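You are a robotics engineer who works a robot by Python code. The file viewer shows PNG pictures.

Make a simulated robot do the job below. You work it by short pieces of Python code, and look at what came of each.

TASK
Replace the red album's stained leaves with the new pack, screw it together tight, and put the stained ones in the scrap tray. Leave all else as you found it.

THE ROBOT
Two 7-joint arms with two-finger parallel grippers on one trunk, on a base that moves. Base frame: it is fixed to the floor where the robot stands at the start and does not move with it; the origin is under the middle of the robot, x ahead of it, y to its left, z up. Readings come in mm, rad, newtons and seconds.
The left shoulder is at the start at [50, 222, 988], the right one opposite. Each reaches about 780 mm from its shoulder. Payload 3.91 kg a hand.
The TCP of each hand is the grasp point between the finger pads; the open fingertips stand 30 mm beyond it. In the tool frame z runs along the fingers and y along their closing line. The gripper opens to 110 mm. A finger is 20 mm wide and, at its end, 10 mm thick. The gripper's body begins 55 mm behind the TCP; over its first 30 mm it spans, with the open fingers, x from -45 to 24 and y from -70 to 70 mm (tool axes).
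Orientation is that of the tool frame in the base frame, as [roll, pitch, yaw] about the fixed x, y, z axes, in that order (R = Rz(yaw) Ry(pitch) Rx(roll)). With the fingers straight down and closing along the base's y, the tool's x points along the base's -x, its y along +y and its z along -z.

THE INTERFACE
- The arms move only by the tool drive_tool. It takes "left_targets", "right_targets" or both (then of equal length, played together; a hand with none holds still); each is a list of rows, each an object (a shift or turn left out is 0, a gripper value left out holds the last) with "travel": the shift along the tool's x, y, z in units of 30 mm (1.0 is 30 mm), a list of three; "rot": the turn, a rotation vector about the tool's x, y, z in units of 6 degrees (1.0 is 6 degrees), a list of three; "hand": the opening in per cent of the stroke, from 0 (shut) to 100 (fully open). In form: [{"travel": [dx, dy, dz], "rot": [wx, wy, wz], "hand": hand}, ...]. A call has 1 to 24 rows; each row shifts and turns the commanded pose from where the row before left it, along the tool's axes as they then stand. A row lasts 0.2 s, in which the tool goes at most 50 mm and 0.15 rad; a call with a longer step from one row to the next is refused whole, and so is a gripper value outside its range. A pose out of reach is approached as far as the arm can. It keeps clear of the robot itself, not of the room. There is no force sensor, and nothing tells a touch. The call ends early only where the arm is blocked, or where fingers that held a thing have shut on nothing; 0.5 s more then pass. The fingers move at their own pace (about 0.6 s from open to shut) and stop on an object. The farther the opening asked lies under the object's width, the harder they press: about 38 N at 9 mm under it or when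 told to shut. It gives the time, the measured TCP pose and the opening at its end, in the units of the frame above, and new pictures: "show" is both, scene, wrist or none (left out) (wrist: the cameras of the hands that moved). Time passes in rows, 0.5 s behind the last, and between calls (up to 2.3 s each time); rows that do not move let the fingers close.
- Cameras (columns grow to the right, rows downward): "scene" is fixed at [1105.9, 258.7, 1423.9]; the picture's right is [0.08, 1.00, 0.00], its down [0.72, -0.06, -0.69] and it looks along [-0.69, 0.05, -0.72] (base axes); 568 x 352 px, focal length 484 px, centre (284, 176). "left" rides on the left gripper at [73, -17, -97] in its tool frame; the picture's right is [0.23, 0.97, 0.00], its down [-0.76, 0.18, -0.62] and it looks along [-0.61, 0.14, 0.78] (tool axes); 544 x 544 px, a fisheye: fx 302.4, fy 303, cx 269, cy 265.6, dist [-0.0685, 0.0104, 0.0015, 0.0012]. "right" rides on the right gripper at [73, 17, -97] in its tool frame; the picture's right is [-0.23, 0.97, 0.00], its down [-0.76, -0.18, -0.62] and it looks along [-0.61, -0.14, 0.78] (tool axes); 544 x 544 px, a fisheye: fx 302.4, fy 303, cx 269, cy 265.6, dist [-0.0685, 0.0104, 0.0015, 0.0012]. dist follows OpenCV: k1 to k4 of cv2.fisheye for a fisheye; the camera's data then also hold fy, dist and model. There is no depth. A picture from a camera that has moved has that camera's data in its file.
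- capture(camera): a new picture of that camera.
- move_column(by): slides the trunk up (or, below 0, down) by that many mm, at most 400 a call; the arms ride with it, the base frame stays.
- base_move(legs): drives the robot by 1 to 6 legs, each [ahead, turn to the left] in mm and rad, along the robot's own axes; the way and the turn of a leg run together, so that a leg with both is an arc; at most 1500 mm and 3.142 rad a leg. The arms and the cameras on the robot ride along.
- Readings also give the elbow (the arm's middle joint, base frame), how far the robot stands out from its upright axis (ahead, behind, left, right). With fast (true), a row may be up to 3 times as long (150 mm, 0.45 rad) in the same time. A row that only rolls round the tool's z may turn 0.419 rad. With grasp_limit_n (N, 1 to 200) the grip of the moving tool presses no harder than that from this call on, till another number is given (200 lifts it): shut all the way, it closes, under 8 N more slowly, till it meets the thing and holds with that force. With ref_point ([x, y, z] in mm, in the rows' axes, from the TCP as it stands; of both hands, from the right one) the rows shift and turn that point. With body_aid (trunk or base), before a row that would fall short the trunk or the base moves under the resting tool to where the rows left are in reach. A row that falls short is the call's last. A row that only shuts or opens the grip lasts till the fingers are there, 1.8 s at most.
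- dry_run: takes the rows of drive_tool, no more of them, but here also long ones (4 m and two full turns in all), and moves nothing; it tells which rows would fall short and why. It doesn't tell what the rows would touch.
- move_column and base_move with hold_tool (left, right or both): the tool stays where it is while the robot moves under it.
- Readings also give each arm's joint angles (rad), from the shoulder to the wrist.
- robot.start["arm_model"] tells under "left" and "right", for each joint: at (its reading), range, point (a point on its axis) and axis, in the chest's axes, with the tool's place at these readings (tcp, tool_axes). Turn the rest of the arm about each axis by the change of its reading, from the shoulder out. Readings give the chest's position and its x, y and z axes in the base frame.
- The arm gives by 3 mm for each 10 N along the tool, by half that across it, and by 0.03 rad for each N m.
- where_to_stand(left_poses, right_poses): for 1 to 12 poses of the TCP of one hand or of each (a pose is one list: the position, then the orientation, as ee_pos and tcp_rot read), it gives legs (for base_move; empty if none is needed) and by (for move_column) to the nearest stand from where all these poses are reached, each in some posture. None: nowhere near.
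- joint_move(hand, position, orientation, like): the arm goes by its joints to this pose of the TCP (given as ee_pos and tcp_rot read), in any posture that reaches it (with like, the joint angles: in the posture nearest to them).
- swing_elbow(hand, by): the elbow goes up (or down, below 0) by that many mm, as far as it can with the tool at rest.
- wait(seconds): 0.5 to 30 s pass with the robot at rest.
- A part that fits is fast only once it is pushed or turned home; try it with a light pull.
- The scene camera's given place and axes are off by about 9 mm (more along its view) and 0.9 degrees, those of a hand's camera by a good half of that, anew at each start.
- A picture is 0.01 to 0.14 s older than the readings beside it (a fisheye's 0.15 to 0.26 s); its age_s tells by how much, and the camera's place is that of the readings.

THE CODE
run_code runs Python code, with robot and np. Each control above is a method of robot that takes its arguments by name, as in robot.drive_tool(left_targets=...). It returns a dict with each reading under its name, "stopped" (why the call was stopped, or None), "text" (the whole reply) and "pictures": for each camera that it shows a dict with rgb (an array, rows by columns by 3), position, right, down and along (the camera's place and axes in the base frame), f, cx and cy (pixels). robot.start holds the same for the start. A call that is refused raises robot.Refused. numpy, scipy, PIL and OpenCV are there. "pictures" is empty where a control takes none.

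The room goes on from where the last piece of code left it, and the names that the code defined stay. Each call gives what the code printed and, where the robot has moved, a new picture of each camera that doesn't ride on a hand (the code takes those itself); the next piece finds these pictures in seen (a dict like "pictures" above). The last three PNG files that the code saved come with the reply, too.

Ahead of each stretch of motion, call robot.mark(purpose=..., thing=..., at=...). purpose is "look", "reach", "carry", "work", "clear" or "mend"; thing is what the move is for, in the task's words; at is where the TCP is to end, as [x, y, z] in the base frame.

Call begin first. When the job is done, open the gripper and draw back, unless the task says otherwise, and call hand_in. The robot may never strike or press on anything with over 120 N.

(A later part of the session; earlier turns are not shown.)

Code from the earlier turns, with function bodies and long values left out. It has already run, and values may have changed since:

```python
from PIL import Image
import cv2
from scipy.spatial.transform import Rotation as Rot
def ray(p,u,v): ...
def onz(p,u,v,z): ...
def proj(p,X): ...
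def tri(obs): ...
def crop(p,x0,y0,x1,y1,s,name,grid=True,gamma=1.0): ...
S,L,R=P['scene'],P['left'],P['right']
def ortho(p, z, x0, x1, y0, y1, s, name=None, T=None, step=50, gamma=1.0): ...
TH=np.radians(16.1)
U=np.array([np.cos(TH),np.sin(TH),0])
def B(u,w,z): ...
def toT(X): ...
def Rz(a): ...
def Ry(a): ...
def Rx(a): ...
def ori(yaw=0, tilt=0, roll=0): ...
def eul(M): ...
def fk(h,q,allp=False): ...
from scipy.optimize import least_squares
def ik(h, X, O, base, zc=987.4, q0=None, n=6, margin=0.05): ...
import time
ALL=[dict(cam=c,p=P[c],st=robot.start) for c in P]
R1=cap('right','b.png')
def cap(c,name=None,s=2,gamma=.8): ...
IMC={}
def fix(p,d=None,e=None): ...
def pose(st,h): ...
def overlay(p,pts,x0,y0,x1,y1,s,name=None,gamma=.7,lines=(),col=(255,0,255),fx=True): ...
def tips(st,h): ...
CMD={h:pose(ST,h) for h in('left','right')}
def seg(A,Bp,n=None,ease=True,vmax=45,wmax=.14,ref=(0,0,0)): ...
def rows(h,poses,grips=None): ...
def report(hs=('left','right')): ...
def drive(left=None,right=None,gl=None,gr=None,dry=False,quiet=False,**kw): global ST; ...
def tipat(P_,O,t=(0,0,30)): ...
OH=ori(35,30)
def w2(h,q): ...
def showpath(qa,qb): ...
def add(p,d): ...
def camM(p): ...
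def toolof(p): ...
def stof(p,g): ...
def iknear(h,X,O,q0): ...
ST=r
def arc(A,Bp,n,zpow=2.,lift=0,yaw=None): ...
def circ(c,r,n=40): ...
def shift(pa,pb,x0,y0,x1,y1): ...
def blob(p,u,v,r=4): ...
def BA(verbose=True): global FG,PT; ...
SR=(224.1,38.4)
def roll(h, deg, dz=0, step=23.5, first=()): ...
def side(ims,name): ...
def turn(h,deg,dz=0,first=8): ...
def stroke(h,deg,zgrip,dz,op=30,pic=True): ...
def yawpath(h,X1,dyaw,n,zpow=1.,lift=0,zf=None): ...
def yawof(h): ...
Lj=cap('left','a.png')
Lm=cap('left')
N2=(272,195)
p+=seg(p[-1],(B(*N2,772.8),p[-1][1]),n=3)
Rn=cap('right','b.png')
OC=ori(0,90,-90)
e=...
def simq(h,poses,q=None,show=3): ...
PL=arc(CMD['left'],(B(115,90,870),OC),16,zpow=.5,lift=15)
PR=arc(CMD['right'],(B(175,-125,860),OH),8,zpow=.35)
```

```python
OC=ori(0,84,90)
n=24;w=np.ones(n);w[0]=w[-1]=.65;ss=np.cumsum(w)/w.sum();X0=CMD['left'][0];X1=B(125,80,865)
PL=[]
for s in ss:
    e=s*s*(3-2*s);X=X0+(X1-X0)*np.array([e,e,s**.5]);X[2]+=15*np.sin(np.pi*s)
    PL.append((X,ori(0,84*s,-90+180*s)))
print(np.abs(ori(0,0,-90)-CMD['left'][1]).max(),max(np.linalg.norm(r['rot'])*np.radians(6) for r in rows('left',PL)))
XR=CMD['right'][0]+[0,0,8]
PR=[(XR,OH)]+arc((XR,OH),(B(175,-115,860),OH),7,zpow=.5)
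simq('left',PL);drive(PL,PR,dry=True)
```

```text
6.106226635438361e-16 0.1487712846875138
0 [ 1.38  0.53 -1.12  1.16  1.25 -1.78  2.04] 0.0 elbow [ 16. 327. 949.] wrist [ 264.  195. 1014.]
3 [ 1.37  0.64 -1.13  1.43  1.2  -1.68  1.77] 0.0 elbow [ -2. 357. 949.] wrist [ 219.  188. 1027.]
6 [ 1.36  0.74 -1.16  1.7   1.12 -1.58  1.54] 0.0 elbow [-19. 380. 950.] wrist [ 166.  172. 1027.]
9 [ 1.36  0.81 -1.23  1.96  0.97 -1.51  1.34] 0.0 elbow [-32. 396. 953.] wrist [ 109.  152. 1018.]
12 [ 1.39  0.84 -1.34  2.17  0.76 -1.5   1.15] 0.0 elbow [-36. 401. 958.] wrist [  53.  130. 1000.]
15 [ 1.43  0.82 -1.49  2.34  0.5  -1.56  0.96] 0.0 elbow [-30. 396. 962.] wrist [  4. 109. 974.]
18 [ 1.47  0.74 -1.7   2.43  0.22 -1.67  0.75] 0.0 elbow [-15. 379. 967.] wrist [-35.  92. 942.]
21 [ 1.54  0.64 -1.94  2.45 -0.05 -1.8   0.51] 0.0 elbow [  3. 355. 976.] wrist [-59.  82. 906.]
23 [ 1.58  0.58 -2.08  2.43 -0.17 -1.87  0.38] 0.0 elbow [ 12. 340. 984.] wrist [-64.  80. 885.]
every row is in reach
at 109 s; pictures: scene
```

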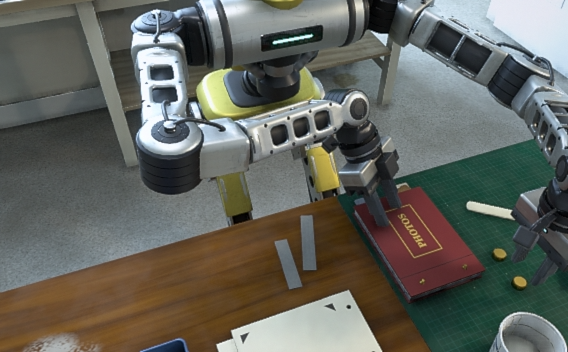

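```python
robot.mark(purpose='reach',thing="red album's cover",at=list(B(-5,76,775)))
drive(PL,PR,gl=24,gr=60)
def based(d):
    global ST
    s0=ST;r=robot.base_move(legs=[[d,0]]);ST=r
    a=np.array(s0['robot x, y, heading']);b_=np.array(r['robot x, y, heading']);print(a,b_,r['stopped'])
    M=Rz(b_[2]-a[2])
    for h in CMD:
        X,O=CMD[h];CMD[h]=(M@(X-[a[0],a[1],0])+[b_[0],b_[1],0],M@O)
    report()
based(-160)
PL=seg(CMD['left'],(B(-22,76,774),OC),n=5)
drive(PL,dry=True)
Lo=cap('left','a.png');Ro=cap('right','b.png')
```

```text
left T [123.9  79.6 864.9] err [-1.1 -0.4 -0.1] rerr(mrad) [ 3. -4. -2.] grip 23.7 q [1.585, 0.579, -2.082, 2.436, -0.175, -1.869, 0.377]
right T [ 174.  -116.3  859.1] err [-1.  -1.3 -0.9] rerr(mrad) [3. 1. 2.] grip 59.9 q [1.669, 0.728, -1.571, 1.967, -1.798, 1.182, -2.459]
[2.293e+02 3.089e+02 2.770e-01] [ 73.2   263.8     0.279] None
left T [-34.1  80.5 865.7] err [ 3.6 -0.3  0.7] rerr(mrad) [-1. -3. -3.] grip 23.7 q [1.583, 0.579, -2.08, 2.436, -0.171, -1.869, 0.379]
right T [  15.  -115.3  860.4] err [ 2.3 -1.2  0.4] rerr(mrad) [ 3.  1. -0.] grip 59.9 q [1.669, 0.728, -1.571, 1.967, -1.798, 1.182, -2.459]
every row is in reach
at 115 s; pictures: scene, a.png, b.png
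```

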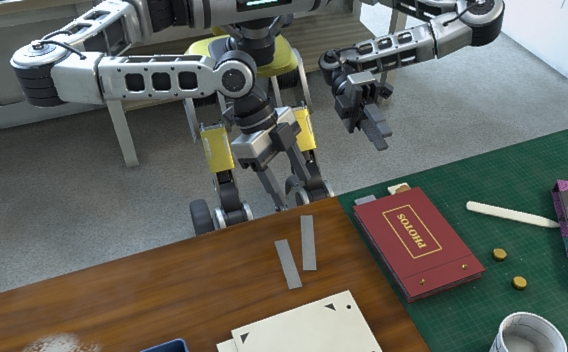

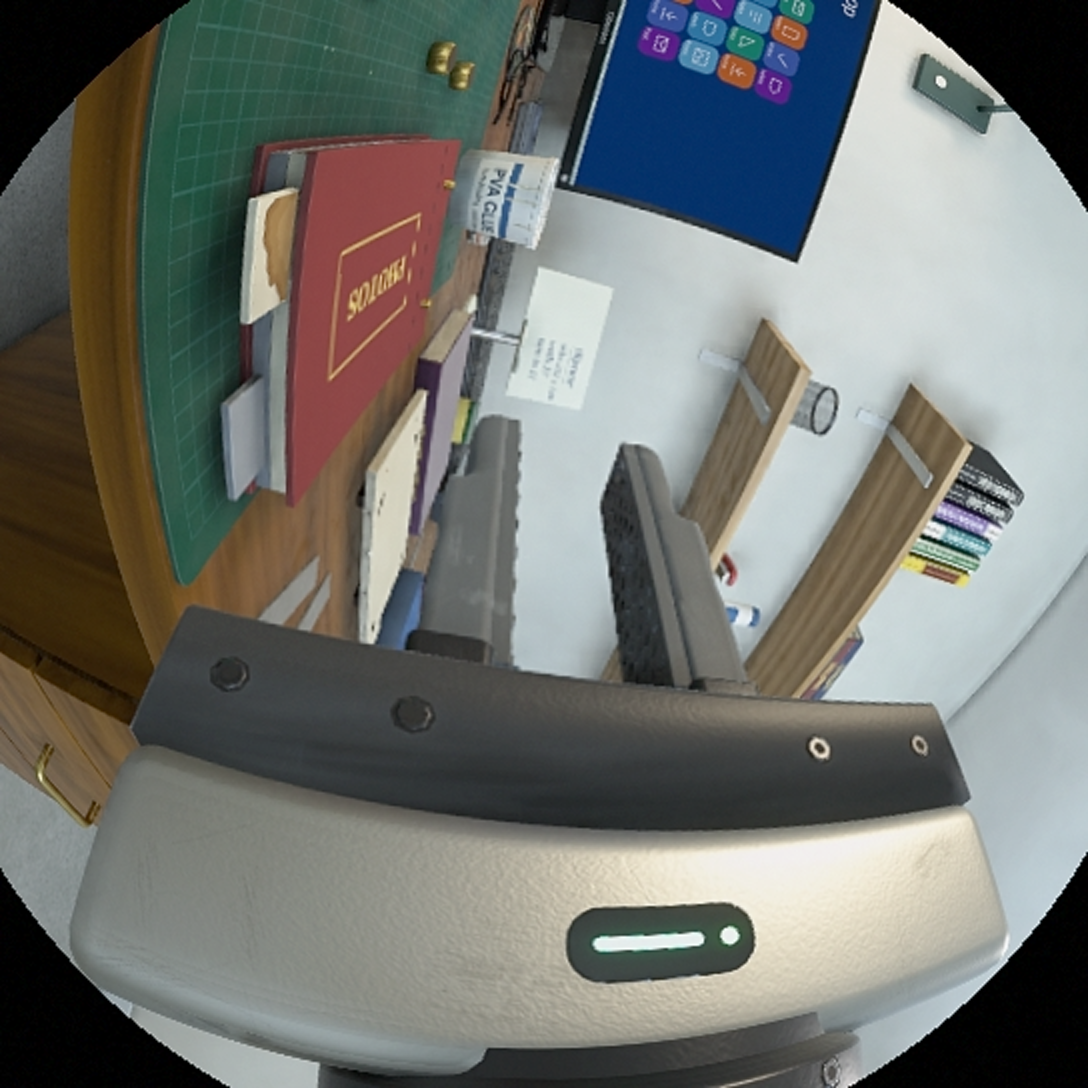

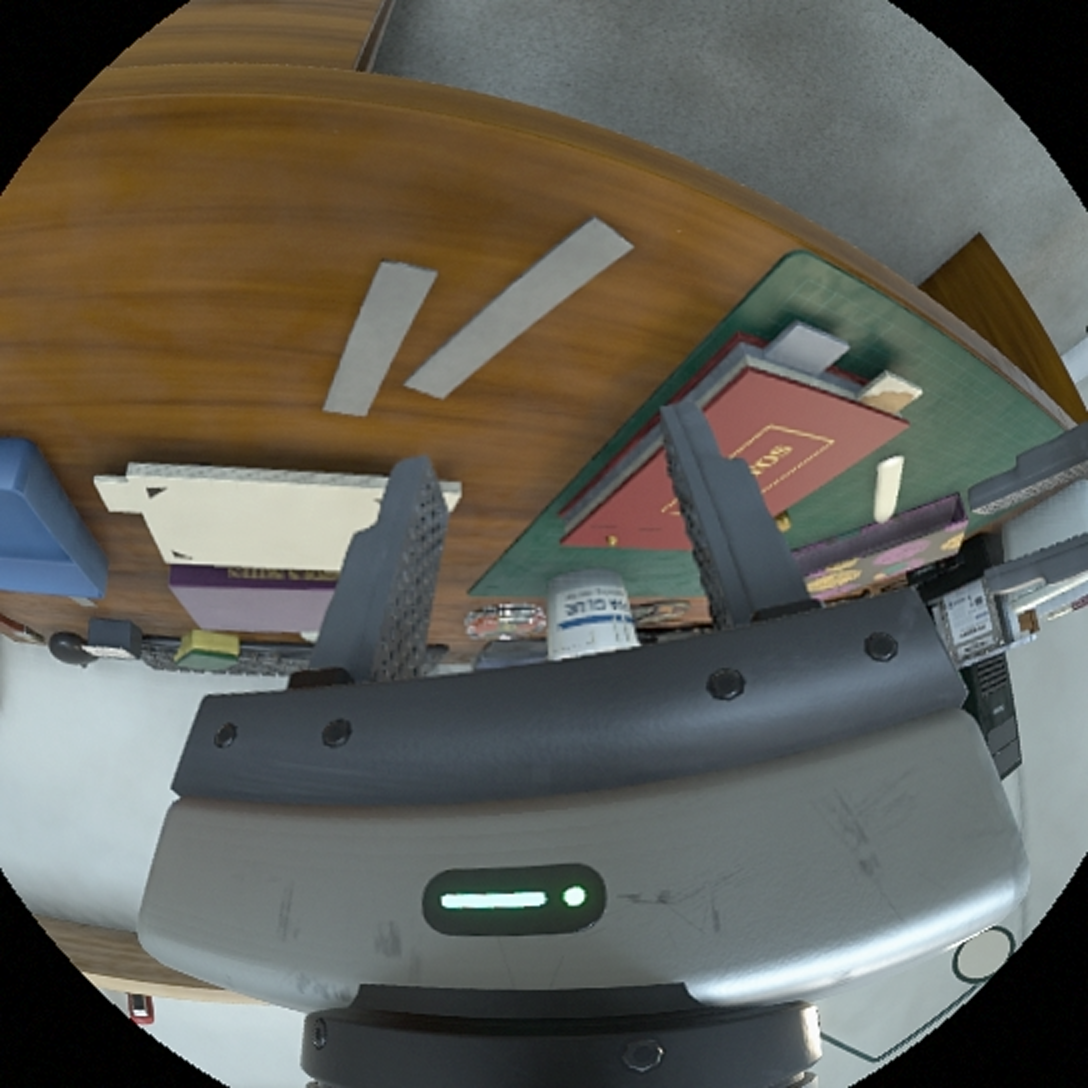

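```python
for h in CMD: CMD[h]=(CMD[h][0]+3.4*U,CMD[h][1])
So=cap('scene')
print(shift(S,So,375,198,415,225),shift(S,So,405,235,447,262),shift(S,So,345,188,385,215),shift(S,So,380,176,425,196))
pts=np.array(list(PT.values()))
overlay(Lo,pts,90,55,250,265,6,'a.png')
overlay(Ro,pts,270,140,480,290,6,'b.png')
overlay(Rn,pts,190,70,460,215,5,'c.png')
```

```text
(array([-0.17,  0.52]), 0.951) (array([0.01, 0.54]), 0.976) (array([0.35, 0.18]), 0.98) (array([0.4, 0.2]), 0.988)
at 115 s; pictures: a.png, b.png, c.png
```

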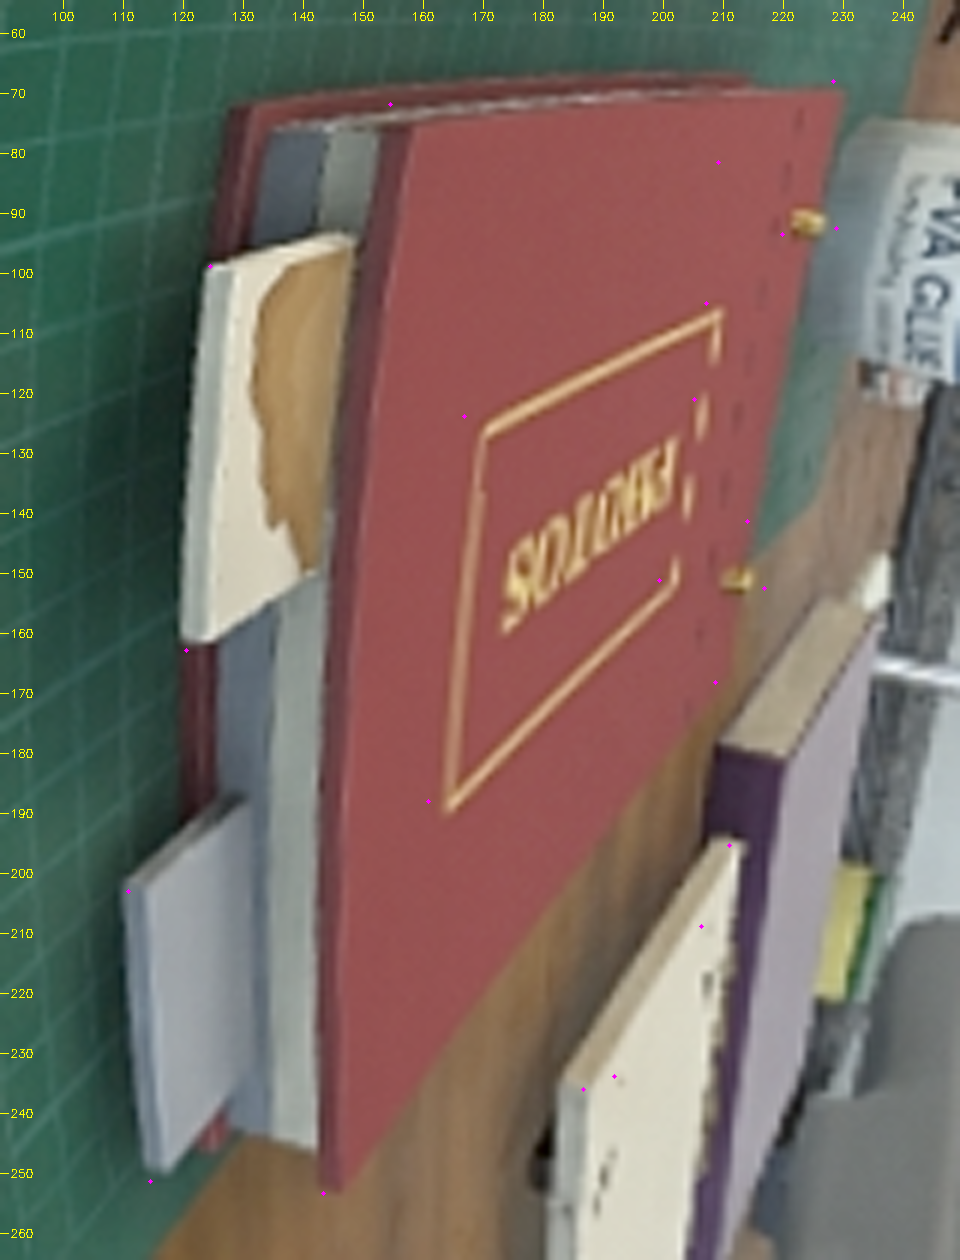

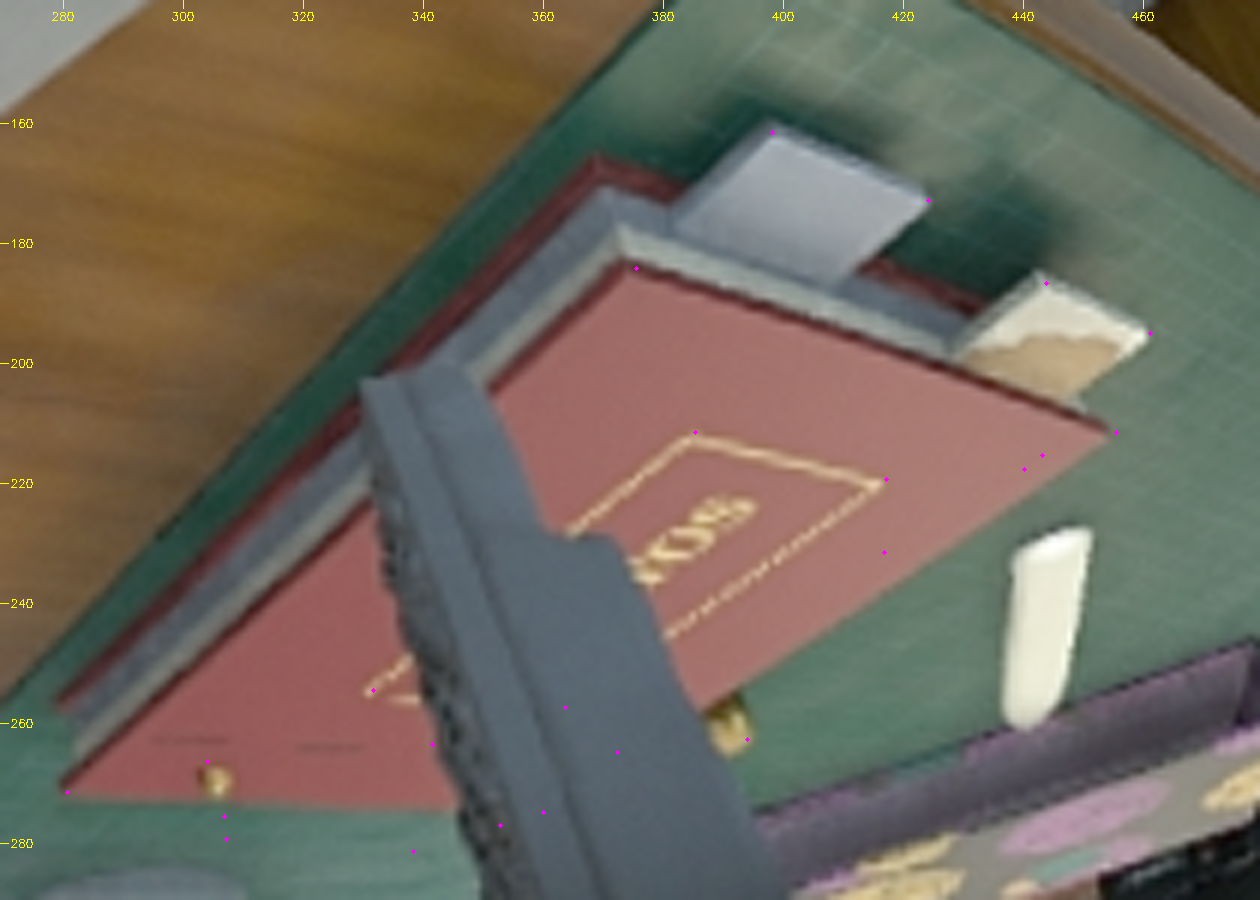

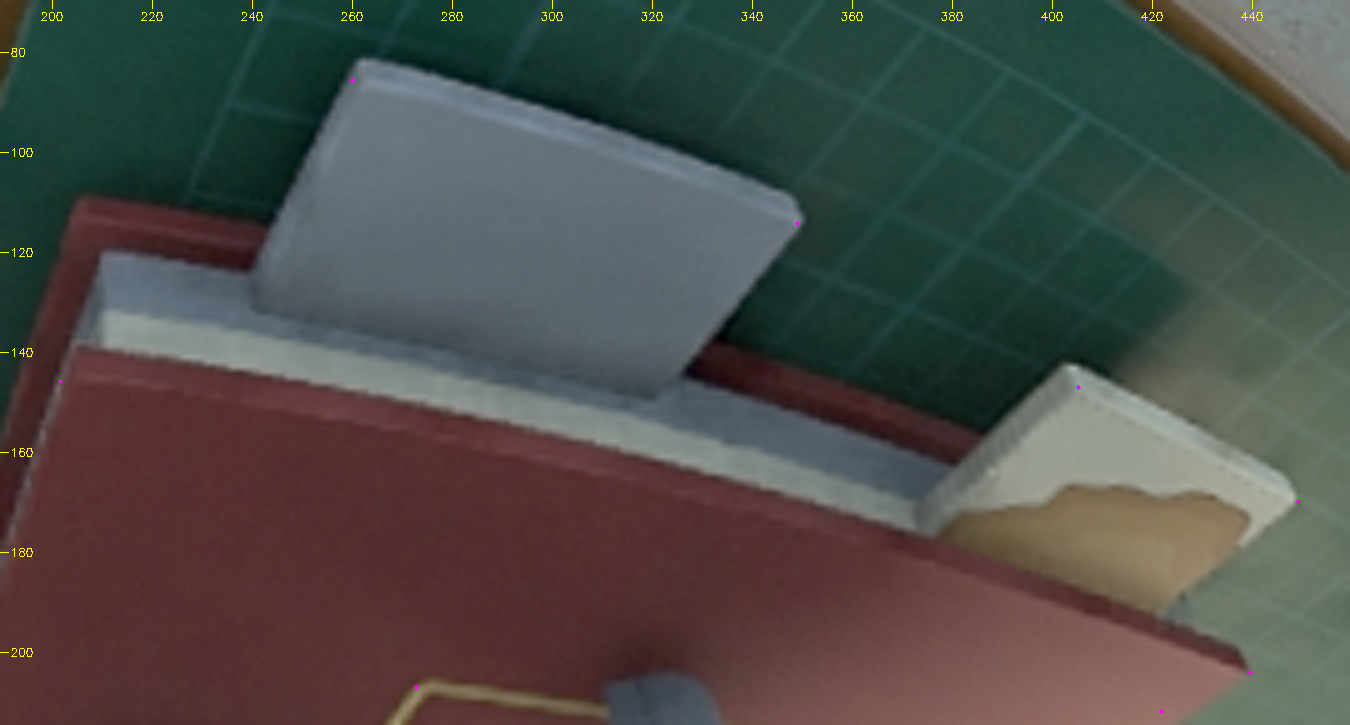

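```python
from scipy.ndimage import map_coordinates, gaussian_filter
from scipy.spatial import cKDTree
RT=Rz(TH)
def frame(v):
    # v: u,w,z (point between the holes, underside), yaw, pitch(spine end up +), roll(left up +) in deg
    v=list(v)+[0]*(6-len(v));return B(*v[:3]),RT@Rz(np.radians(v[3]))@Ry(-np.radians(v[4]))@Rx(np.radians(v[5]))
D=dict(cf=184.,cb=16.,cw=70.,ct=3.5,pf=181.,pb=13.,pw=67.,pt=8.3,tl=26.,t0=15.,t1=55.,tz0=2.5,tz1=6.)
def parts(kind,d):
    if kind=='cover': return [np.array([[-d['cf'],-d['cw'],0],[d['cb'],d['cw'],d['ct']]])]
    y=(d['t0'],d['t1']) if kind=='L' else (-d['t1'],-d['t0'])
    return [np.array([[-d['pf'],-d['pw'],0],[d['pb'],d['pw'],d['pt']]]),np.array([[-d['pf']-d['tl'],y[0],d['tz0']],[-d['pf'],y[1],d['tz1']]])]
def hit(o,Pn,F,bx,eps=.08):
    t,M=F;o=M.T@(o-t);Q=(Pn-t)@M;dd=Q-o;dd[np.abs(dd)<1e-9]=1e-9
    a=(bx[0]+eps-o)/dd;b_=(bx[1]-eps-o)/dd;t0=np.minimum(a,b_).max(1);t1=np.maximum(a,b_).min(1)
    return (t0<t1)&(t0<1)&(t1>0)
def handboxes(p):
    st=ALL[p['id']]['st'];out=[]
    for h in('left','right'):
        F=toolof(p) if p['cam']==h else pose(st,h);g=st[h+'_grip_width']/2;m=1.5 if p['cam']==h else 4
        for s in(-1,1):
            y=sorted([s*(g-m),s*(g+11+m)]);out.append((F,np.array([[-10-m,y[0],-55],[10+m,y[1],30+m]])))
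            y=sorted([s*(g-m),s*(g+15+m)]);out.append((F,np.array([[-10-m,y[0],-55],[10+m,y[1],8+m]])))
        out.append((F,np.array([[-25,-72,-90],[21,72,-54]])))
        if p['cam']!=h: out+= [(F,np.array([[-50,-72,-230],[45,72,-53]])),(F,np.array([[0,-45,-150],[105,45,-70]]))]
    return out
def samples(p,boxes,q,step=3.,sep=2.2):
    out=[];Pw=[];Dn=[];eid=[];k=0
    for bi,(F,bx) in enumerate(boxes):
        for ax in range(3):
            ln=bx[1,ax]-bx[0,ax];n=max(2,int(ln/step));o1,o2=[a for a in range(3) if a!=ax]
            for s1 in(0,1):
                for s2 in(0,1):
                    f=np.zeros((n,3));f[:,ax]=(np.arange(n)+.5)/n;f[:,o1]=s1;f[:,o2]=s2
                    out.append(np.c_[np.full(n,bi),f]);Pw.append((bx[0]+f*(bx[1]-bx[0]))@F[1].T+F[0]);Dn.append(np.tile(F[1][:,ax],(n,1)));eid+= [k]*n;k+=1
    out=np.vstack(out);Pw=np.vstack(Pw);Dn=np.vstack(Dn);eid=np.array(eid);ok=np.ones(len(out),bool)
    for F,bx in list(boxes)+handboxes(p): ok&=~hit(q['position'],Pw,F,bx)
    uv=proj(q,Pw);H,Wd=p['rgb'].shape[:2];ok&=(uv[:,0]>4)&(uv[:,0]<Wd-5)&(uv[:,1]>4)&(uv[:,1]<H-5)
    if p['cam']!='scene': ok&=np.hypot(uv[:,0]-269,uv[:,1]-265.6)<308
    t=proj(q,Pw+Dn*.5)-uv;t/=np.linalg.norm(t,axis=1)[:,None]+1e-12;nrm=np.c_[-t[:,1],t[:,0]]
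    out,uv,nrm,eid,Pw=out[ok],uv[ok],nrm[ok],eid[ok],Pw[ok]
    d=uv[None]-uv[:,None];dn=np.abs((d*nrm[:,None]).sum(-1));dt=np.sqrt(np.maximum((d**2).sum(-1)-dn**2,0))
    bad=((dn<sep)&(dn>.5)&(dt<4)&(eid[None]!=eid[:,None])).any(1)
    return out[~bad],uv[~bad],nrm[~bad]
def search(p,uv,nrm,r,thr=4.):
    if 'g' not in p: p['g']=[p['rgb'][...,c].astype(float) for c in range(3)]
    s=np.arange(-r-.5,r+.51,.125);t=np.c_[nrm[:,1],-nrm[:,0]];G=0
    for c in range(3):
        v=0
        for a in(-1,0,1):
            Pp=uv[:,None]+nrm[:,None]*s[None,:,None]+a*t[:,None]
            v=v+(map_coordinates(p['g'][c],[Pp[...,1]+.5*nrm[:,1:2],Pp[...,0]+.5*nrm[:,0:1]],order=1)-map_coordinates(p['g'][c],[Pp[...,1]-.5*nrm[:,1:2],Pp[...,0]-.5*nrm[:,0:1]],order=1))/3
        G=G+v**2
    G=gaussian_filter(np.sqrt(G),(0,2.5));pk=np.zeros_like(G,bool);pk[:,1:-1]=(G[:,1:-1]>=G[:,:-2])&(G[:,1:-1]>G[:,2:])&(G[:,1:-1]>thr)
    sc=np.where(pk,np.sqrt(G)*np.exp(-s**2/(2*(r*.8)**2)),0);j=sc.argmax(1);ok=sc.max(1)>0
    return uv+nrm*s[j][:,None],ok
def efit(build,x0,sig,ims,pts=(),radii=(2.5,1.5,1.2),camsig=None,verbose=True,thr=4.):
    # build(dict)->(boxes, named points); x0,sig: dicts; ims: pictures, whose pose errors are fitted too
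    keys=list(sig);camsig=camsig or {}
    es=np.array([np.r_[1,1,1,.003,.003,.003]*camsig.get(p['id'],.02 if p['cam']=='scene' else 1) for p in ims])
    ec=np.array([IMC.get(p['id'],np.zeros(6)) if camsig.get(p['id'],1)<.1 else np.zeros(6) for p in ims])
    sg=np.array([sig[k] for k in keys]);z=np.r_[np.zeros(len(keys)),((np.array([IMC.get(p['id'],np.zeros(6)) for p in ims])-ec)/es).ravel()]
    def un(z):
        x=dict(x0)
        for k,a,s in zip(keys,z,sg): x[k]=x0[k]+a*s
        return x,z[len(keys):].reshape(-1,6)*es+ec
    for r in ([None] if len(pts) else [])+list(radii):
        x,E=un(z);M=[]
        if r:
            for p,e in zip(ims,E):
                o,uv,nrm=samples(p,build(x)[0],fix(p,e=e));m,ok=search(p,uv,nrm,r,thr);M.append((o[ok],m[ok],nrm[ok]))
        def f(z,det=False):
            x,E=un(z);bx,NP=build(x);res=[];qs=[fix(p,e=e) for p,e in zip(ims,E)]
            lo=np.array([b_[0] for F,b_ in bx]);hi=np.array([b_[1] for F,b_ in bx]);tt=np.array([F[0] for F,b_ in bx]);RR=np.array([F[1] for F,b_ in bx])
            for q,(o,m,nrm) in zip(qs,M):
                i=o[:,0].astype(int);Pw=np.einsum('nij,nj->ni',RR[i],lo[i]+o[:,1:]*(hi[i]-lo[i]))+tt[i]
                d=((proj(q,Pw)-m)*nrm).sum(1);res.append(np.sign(d)*np.sqrt(np.log1p((d/.5)**2))*.6)
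                if det: print(q['id'],q['cam'],len(d),'med',np.median(np.abs(d)).round(2),end='; ')
            for p,n,u,v in pts:
                d=proj(qs[[a['id'] for a in ims].index(p['id'])],NP[n])[0]-[u,v];res.append(d/(.5 if r else .3))
                if det: print(n,d.round(1),end=' ')
            return np.concatenate(res+[z])
        s=least_squares(f,z,diff_step=None,max_nfev=25);z=s.x
    x,E=un(z);sd=np.sqrt(np.diag(np.linalg.inv(s.jac.T@s.jac)))[:len(keys)]*sg
    for p,e in zip(ims,E): IMC[p['id']]=e
    if verbose:
        f(z,True);print();print({k:(round(float(x[k]),2),round(float(a),2)) for k,a in zip(keys,sd)})
        for p,e in zip(ims,E): d=camM(p)@e[:3];w=camM(p)@e[3:]*1e3;print(p['id'],p['cam'],(RT.T@d).round(1),(RT.T@w).round(1))
    return x
def draw(p,boxes,x0,y0,x1,y1,s,name=None,extra=(),gamma=.7):
    o,uv,n=samples(p,boxes,fix(p),step=2.,sep=0);Pw=[boxes[int(a[0])][0][1]@(boxes[int(a[0])][1][0]+a[1:]*np.diff(boxes[int(a[0])][1],axis=0)[0])+boxes[int(a[0])][0][0] for a in o]
    im=overlay(p,extra,x0,y0,x1,y1,s,gamma=gamma)
    for u,v in (uv-[x0,y0]+.5)*s-.5: cv2.circle(im,(int(round(u)),int(round(v))),1,(0,255,255),-1)
    if name: Image.fromarray(im).save(name)
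    return im
def named(pre,F,kind,d):
    if kind=='cover': l=dict(FL=(-d['cf'],d['cw'],d['ct']),FR=(-d['cf'],-d['cw'],d['ct']),BL=(d['cb'],d['cw'],d['ct']),BR=(d['cb'],-d['cw'],d['ct']),hL=(0,40,d['ct']),hR=(0,-40,d['ct']))
    else:
        y=(d['t0'],d['t1']) if kind=='L' else (-d['t1'],-d['t0'])
        l=dict(FL=(-d['pf'],d['pw'],d['pt']),FR=(-d['pf'],-d['pw'],d['pt']),BL=(d['pb'],d['pw'],d['pt']),BR=(d['pb'],-d['pw'],d['pt']),hL=(0,40,d['pt']),hR=(0,-40,d['pt']),t1=(-d['pf']-d['tl'],y[0],d['tz1']),t2=(-d['pf']-d['tl'],y[1],d['tz1']))
    for k in('FL','FR','BL','BR','hL','hR'): l[k+'0']=l[k][:2]+(0,)
    return {pre+k:F[0]+F[1]@np.array(v) for k,v in l.items()}
def stack(x,which='bgsc'):
    bx=[];NP={};z=x['z']
    for n,kind in(('b','cover'),('g','R'),('s','L'),('c','cover')):
        if n in which or n.upper() in which:
            F=frame([x[n+'u'],x[n+'w_'],z,x[n+'a']]) if n in which else frame([x[n+k] for k in('u','w_','z','a','p','r')])
            bx+=[(F,b_) for b_ in parts(kind,x)];NP.update(named(n,F,kind,x))
            if n=='b': NP['pL']=F[0]+F[1]@[0,40,x['ph']];NP['pR']=F[0]+F[1]@[0,-40,x['ph']]
        z+=x['ct'] if kind=='cover' else x['pt']
    return bx,NP
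A=dict(D,z=741.2,ph=29.)
for n in 'bgsc': A.update({n+'u':224.,n+'w_':78.6,n+'a':.6})
sig={k:1. for k in A};
for n in 'bgsc': sig[n+'u']=sig[n+'w_']=3
pp=[(Lo,'cFL',158.7,75),(Lo,'cFR',146.3,253.3),(Lo,'cBL',230.3,69.5),(Lo,'st2',128.7,97.3),(Lo,'st1',124.3,161.8),(Lo,'gt2',113.7,202),(Lo,'gt1',117.3,250),(Lo,'pL',226.3,92),(Lo,'pR',214.5,151.7),(Ro,'cFR',374,184.7),(Ro,'cBR',279,272.5),(Ro,'cFL',454.7,212.3),(Ro,'pR',305.8,271.5)]
t=time.time();A=efit(stack,A,sig,[Lo,Ro,So],pp);print(time.time()-t)
bx,NP=stack(A);ex=[NP['pL'],NP['pR']]
draw(Lo,bx,90,55,250,265,6,'a.png',ex);draw(Ro,bx,270,140,480,290,6,'b.png',ex);draw(So,bx,340,170,500,310,7,'c.png',ex);
```

```text
51 left 431 med 0.18; 52 right 320 med 0.08; 53 scene 95 med 0.06; cFL [-0.4 -0.5] cFR [0.2 0.4] cBL [0.1 0. ] st2 [0.1 0.5] st1 [-0.3 -0.3] gt2 [ 0.  -0.2] gt1 [-0.4  0.4] pL [-0.   0.1] pR [-0.  -0.1] cFR [0.1 0.3] cBR [ 0.3 -0.1] cFL [-0.  -0.1] pR [0.4 0.3] 
{'cf': (184.21, 0.69), 'cb': (16.22, 0.73), 'cw': (70.06, 0.21), 'ct': (3.4, 0.12), 'pf': (180.75, 0.91), 'pb': (13.0, 1.0), 'pw': (67.23, 0.41), 'pt': (8.15, 0.13), 'tl': (26.13, 0.32), 't0': (14.94, 0.35), 't1': (55.31, 0.39), 'tz0': (2.54, 0.31), 'tz1': (5.62, 0.19), 'z': (742.56, 0.54), 'ph': (28.25, 0.43), 'bu': (224.39, 0.89), 'bw_': (79.18, 0.52), 'ba': (0.66, 0.14), 'gu': (225.13, 1.01), 'gw_': (78.42, 0.71), 'ga': (0.43, 0.21), 'su': (225.09, 1.0), 'sw_': (78.42, 0.72), 'sa': (0.43, 0.21), 'cu': (225.94, 0.83), 'cw_': (78.11, 0.47), 'ca': (0.87, 0.12)}
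51 left [-0.8  0.7 -0.7] [-1.1  1.7  0. ]
52 right [ 0.7  0.2 -0.4] [ 0.3 -2.8  1.6]
53 scene [-0. -0. -0.] [-0.  0.  0.]
2.801671028137207
at 115 s; pictures: a.png, b.png, c.png
```

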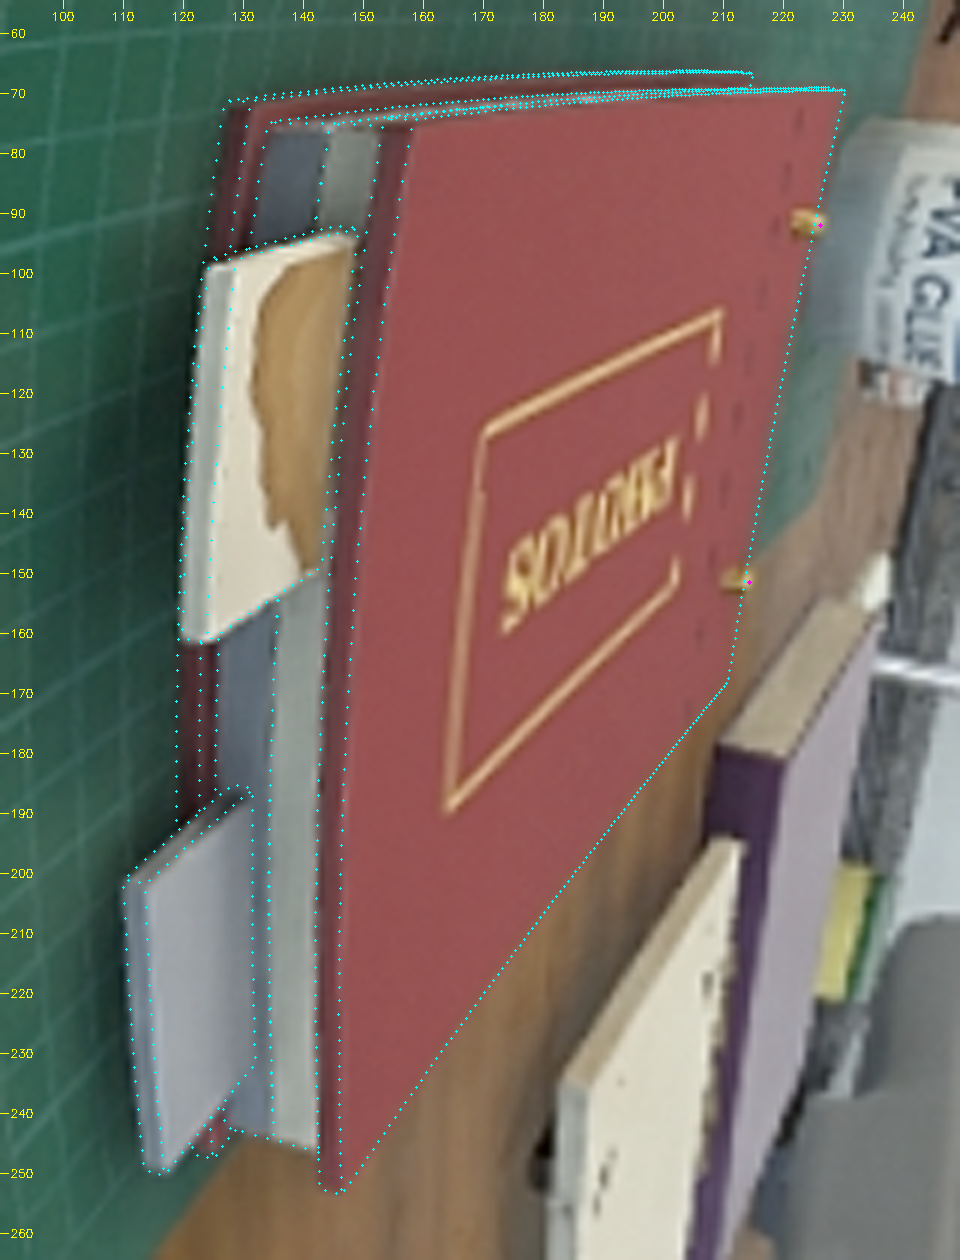

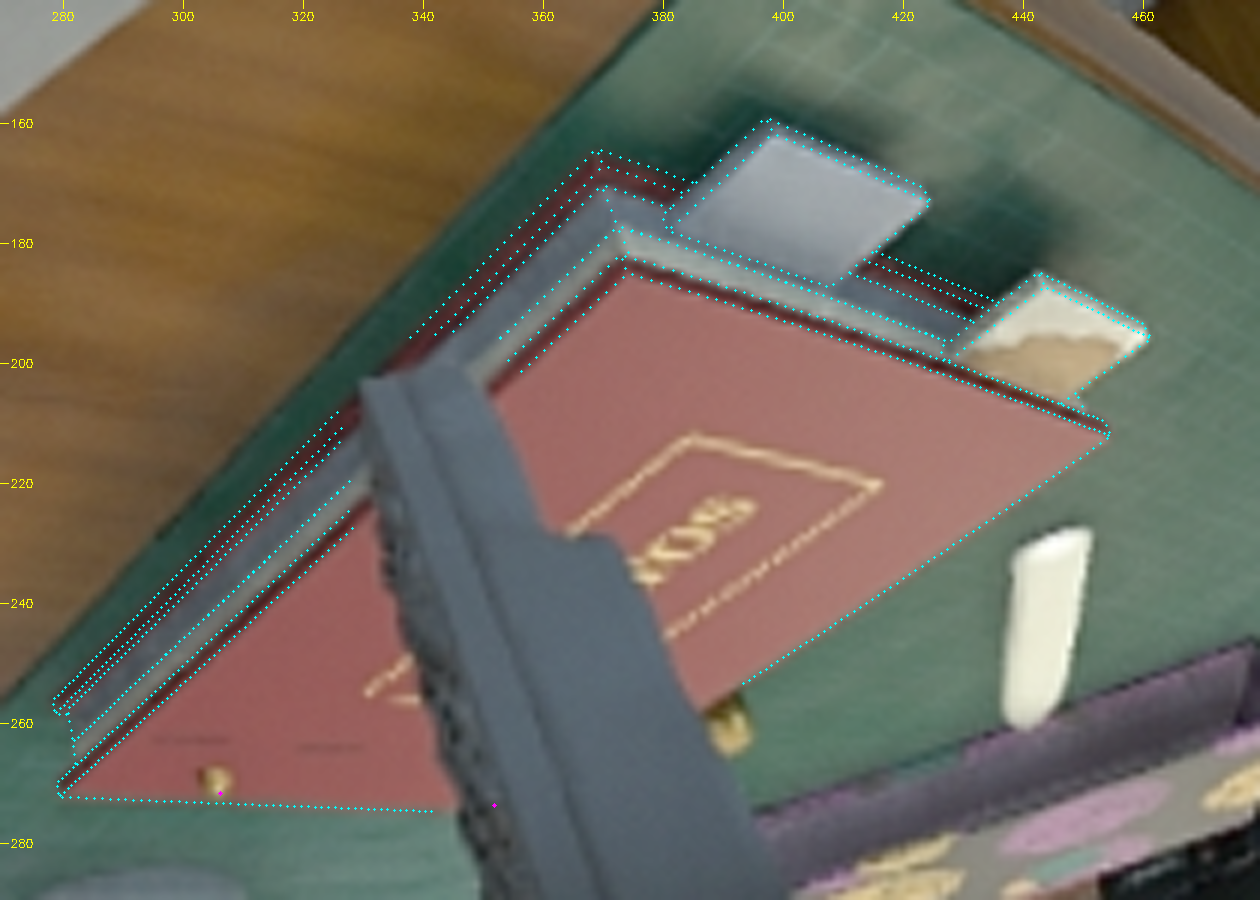

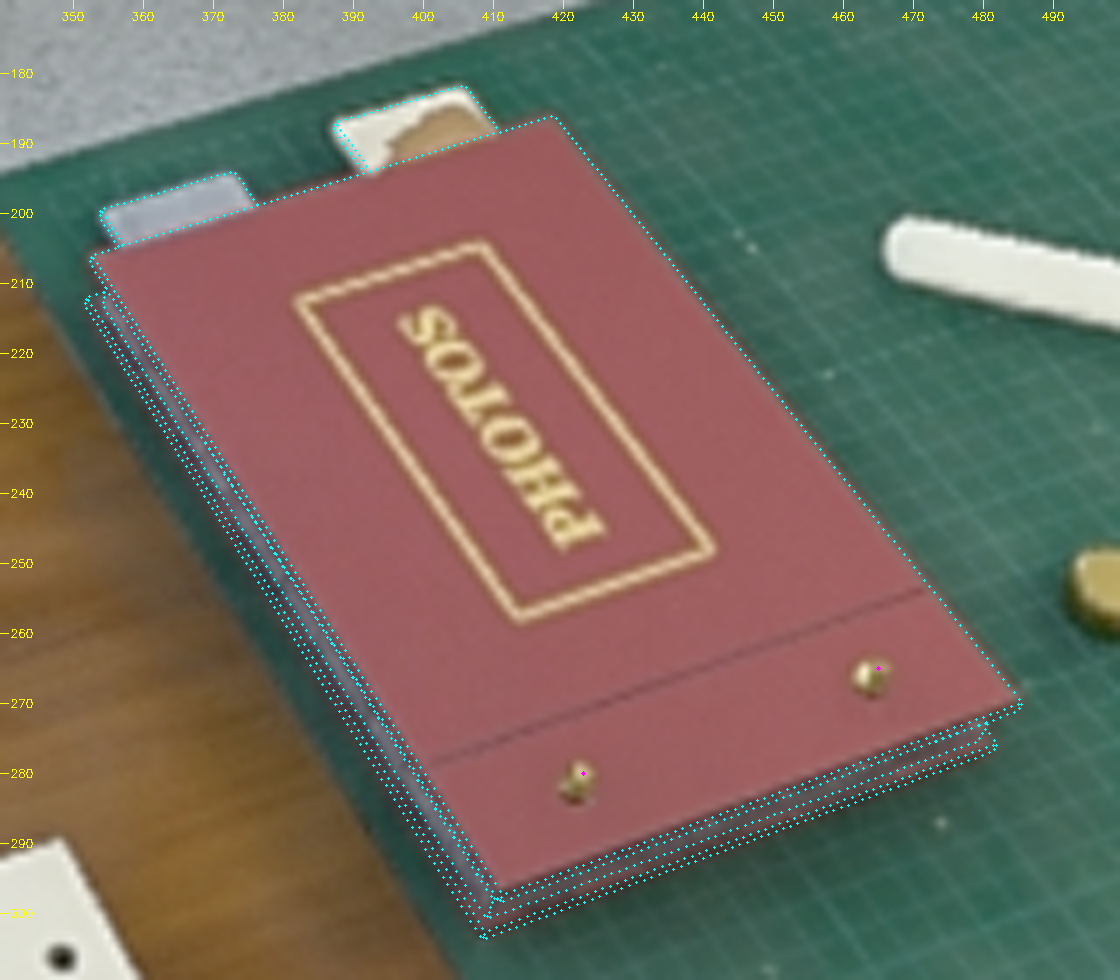

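```python
OC=ori(0.6,84,90);LT=np.array([0,-12.,30])
robot.mark(purpose='reach',thing="red album's cover",at=list(tipat(B(43,77,759.5),OC,LT)[0]))
p=seg(CMD['left'],tipat(B(6,77,764),OC,LT),n=4)
p+=[tipat(B(u,77,z),OC,LT) for u,z in((14,760.5),(25,759.5),(33,759.5),(36,759.5))]
drive(p)
def lfit(sigk,ims,which='bgsc',**kw):
    return efit(lambda x:stack(x,which),A,sigk,ims,**kw)
def toolfit(p):
    # tool pose corrected by the fitted picture pose
    X,O=toolof(p);a=fix(p,e=np.zeros(6));b_=fix(p);M=camM(b_)@camM(a).T
    return b_['position']+M@(X-a['position']),M@O
Lp=cap('left');Rp=cap('right')
lfit({'cu':.2,'su':.2},[Lp,Rp],radii=(4,3,2,1.5,1.2))
X,O=toolfit(Lp);print('tip by vision',toT(X+O@LT),'rot',(RT.T@Rot.from_matrix(O@OC.T).as_rotvec()*1e3).round(1))
X,O=pose(ST,'left');print('tip by reading',toT(X+O@LT))
X,O=toolfit(Lp);tp=[X+O@[a,b_,30] for a in(-9.6,9.6) for b_ in(-12.6,12.6)]
draw(Lp,stack(A)[0],190,30,400,320,4,'a.png',tp);draw(Rp,stack(A)[0],350,110,500,240,7,'b.png',tp);
```

```text
left T [  8.   75.8 775.4] err [ 0.6 -0.9  0.8] rerr(mrad) [-2. -5. -0.] grip 23.7 q [1.274, 0.578, -2.021, 2.121, -0.417, -1.674, 0.375]
54 left 278 med 0.19; 55 right 281 med 0.09; 
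{'cu': (225.93, 0.19), 'su': (225.07, 0.2)}
54 left [ 1.3  1.6 -1.5] [-2.3  0.5  0.1]
55 right [0.4 0.2 0.2] [ 0.  -2.9  0.7]
tip by vision [ 38.5  77.9 758.9] rot [-0.9 -5.2 -1.5]
tip by reading [ 36.7  76.1 760.5]
at 118 s; pictures: scene, a.png, b.png
```

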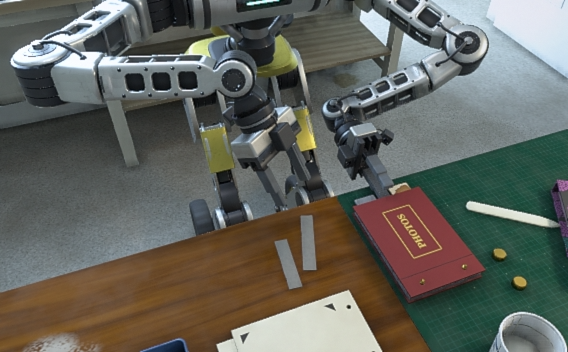

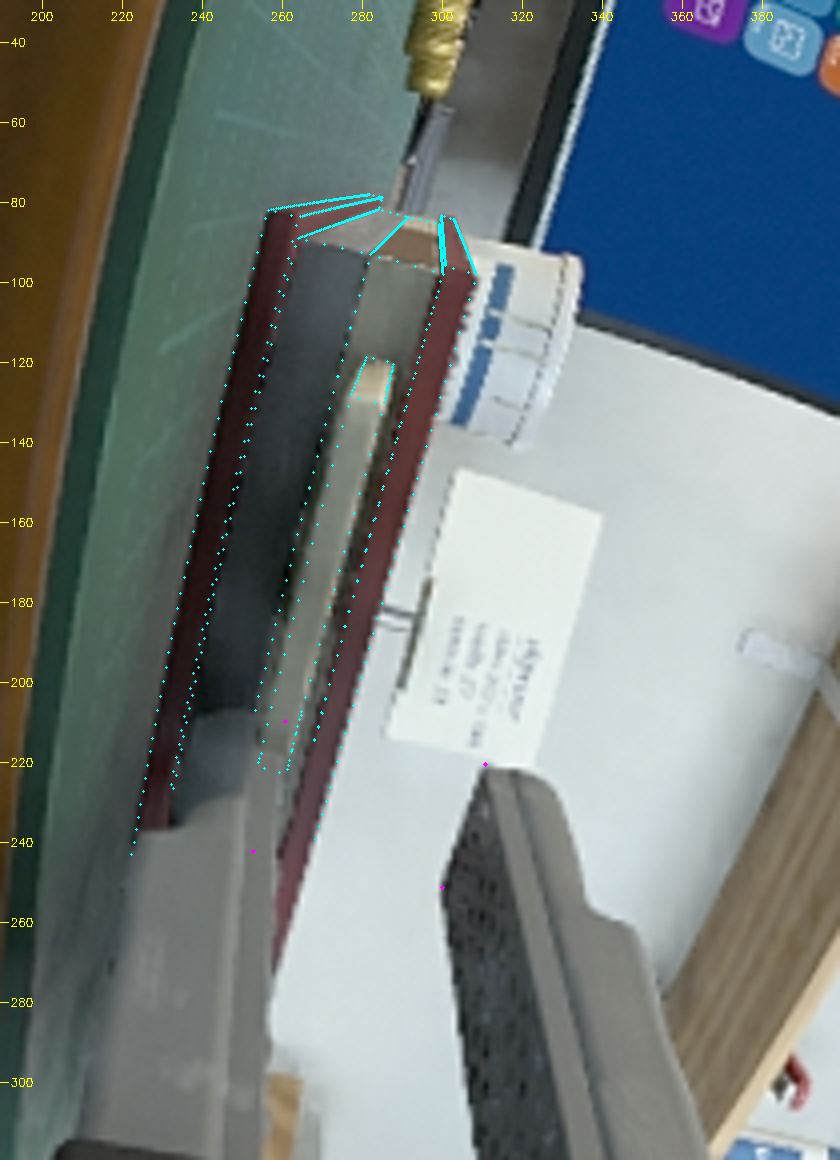

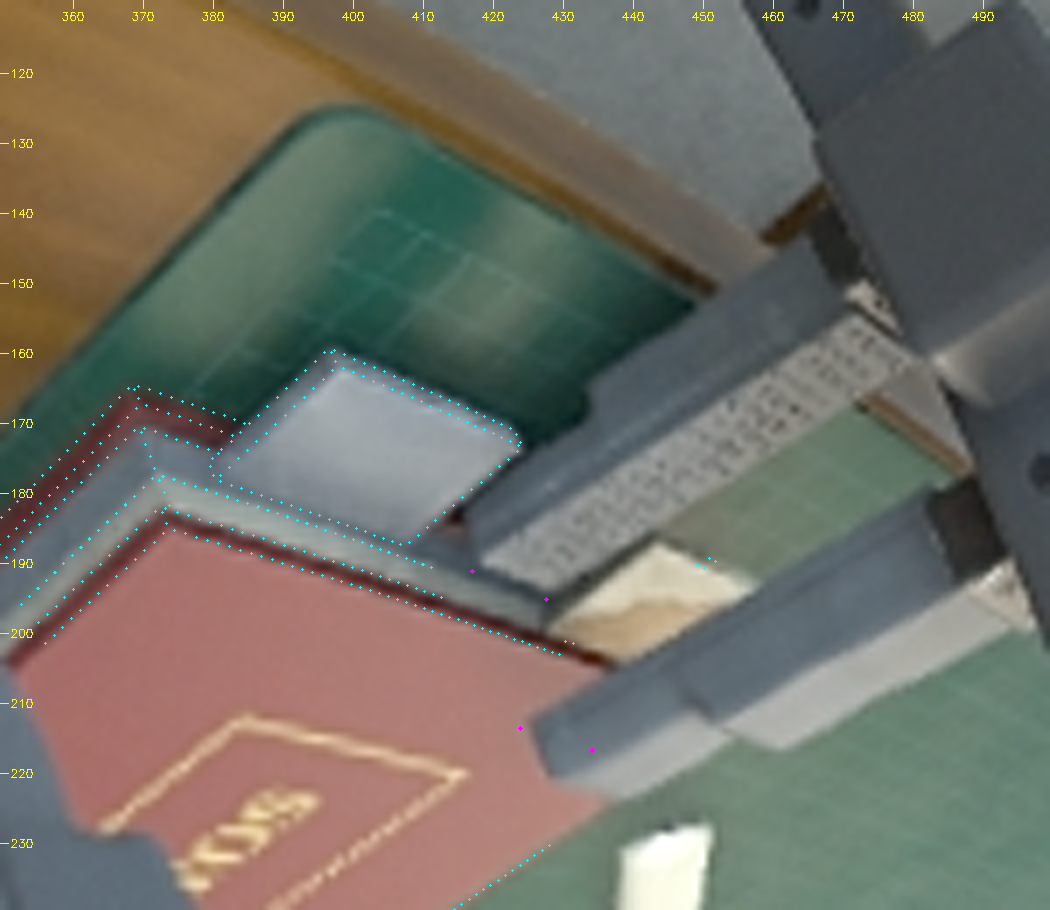

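```python
drive([tipat(B(u,77,759.7),OC,LT) for u in(39.5,41.8,42.7)])
Lq=cap('left');Rq=cap('right');Sq=cap('scene')
lfit({'cu':.2,'su':.2},[Lq,Rq],radii=(4,3,2,1.5,1.2))
X,O=toolfit(Lq);print('tip by vision',toT(X+O@LT))
print(shift(So,Sq,405,235,447,262),shift(Rp,Rq,355,160,400,200))
X,O=pose(ST,'left');print('tip by reading',toT(X+O@LT))
side([overlay(p,[B(44.3,67.5,759.5),B(41.7,67.5,759.5)],390,165,450,225,10) for p in(Rp,Rq)],'b.png')
```

```text
left T [ 14.3  76.2 776. ] err [ 0.2 -0.5  1.2] rerr(mrad) [-2. -5. -0.] grip 23.7 q [1.278, 0.578, -2.014, 2.103, -0.41, -1.655, 0.377]
56 left 277 med 0.28; 57 right 276 med 0.09; 
{'cu': (225.92, 0.19), 'su': (225.08, 0.2)}
56 left [ 1.6  1.5 -0.7] [ 0.  -3.2  1.5]
57 right [0.4 0.1 0.2] [ 0.1 -2.7  0.8]
tip by vision [ 44.1  77.3 759.9]
(array([-0.,  0.]), 0.999) (array([-0.03,  0.  ]), 0.997)
tip by reading [ 42.9  76.5 761.1]
at 119 s; pictures: scene, b.png
```

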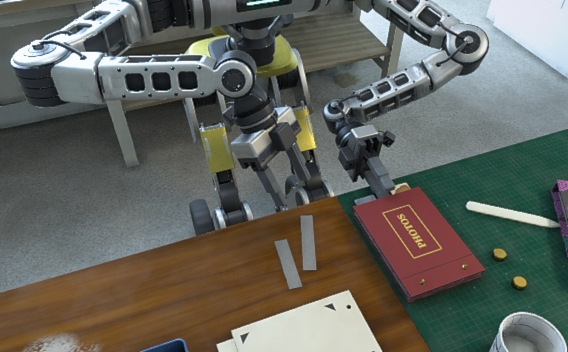

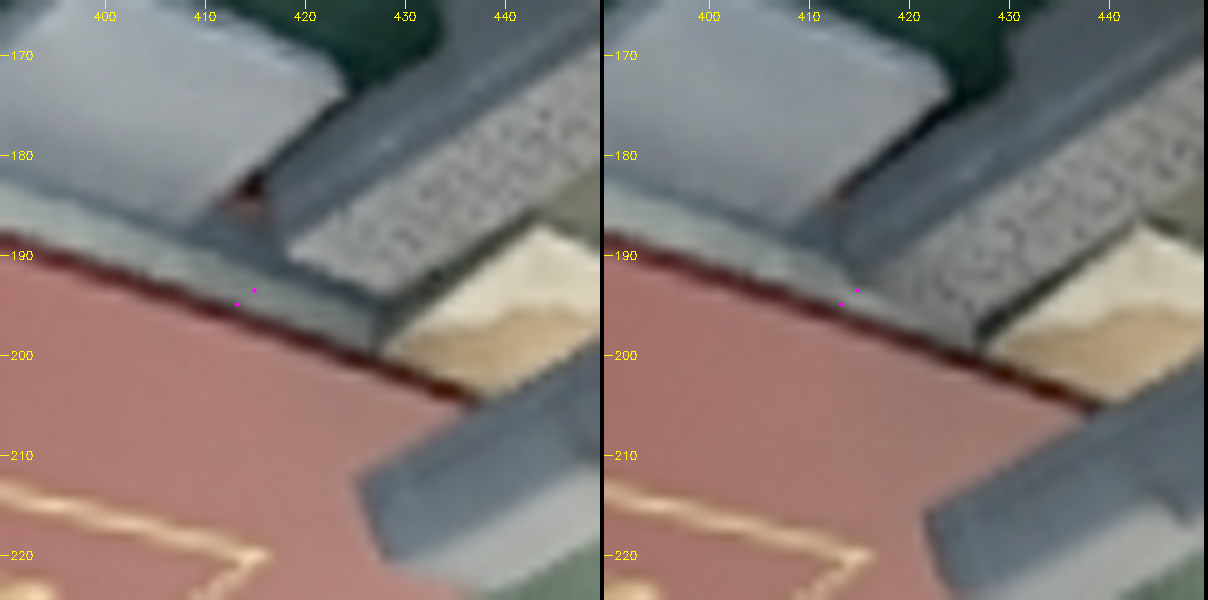

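```python
robot.mark(purpose='work',thing="red album's cover",at=list(tipat(B(44.5,77,778),OC,LT)[0]))
drive([tipat(B(u,77,z),OC,LT) for u,z in((43.1,761),(43.3,763),(43.5,766),(43.9,770),(44.4,774),(45.3,777),(46.5,778))])
Lr=cap('left');Rr=cap('right');Sr=cap('scene')
overlay(Lr,[],150,30,400,320,4,'a.png');overlay(Rr,[],270,140,480,290,6,'b.png');
```

```text
left T [ 18.   76.6 793. ] err [ 0.  -0.1 -0.1] rerr(mrad) [-2. -5. -0.] grip 23.7 q [1.319, 0.586, -2.0, 2.129, -0.368, -1.651, 0.358]
at 121 s; pictures: scene, a.png, b.png
```

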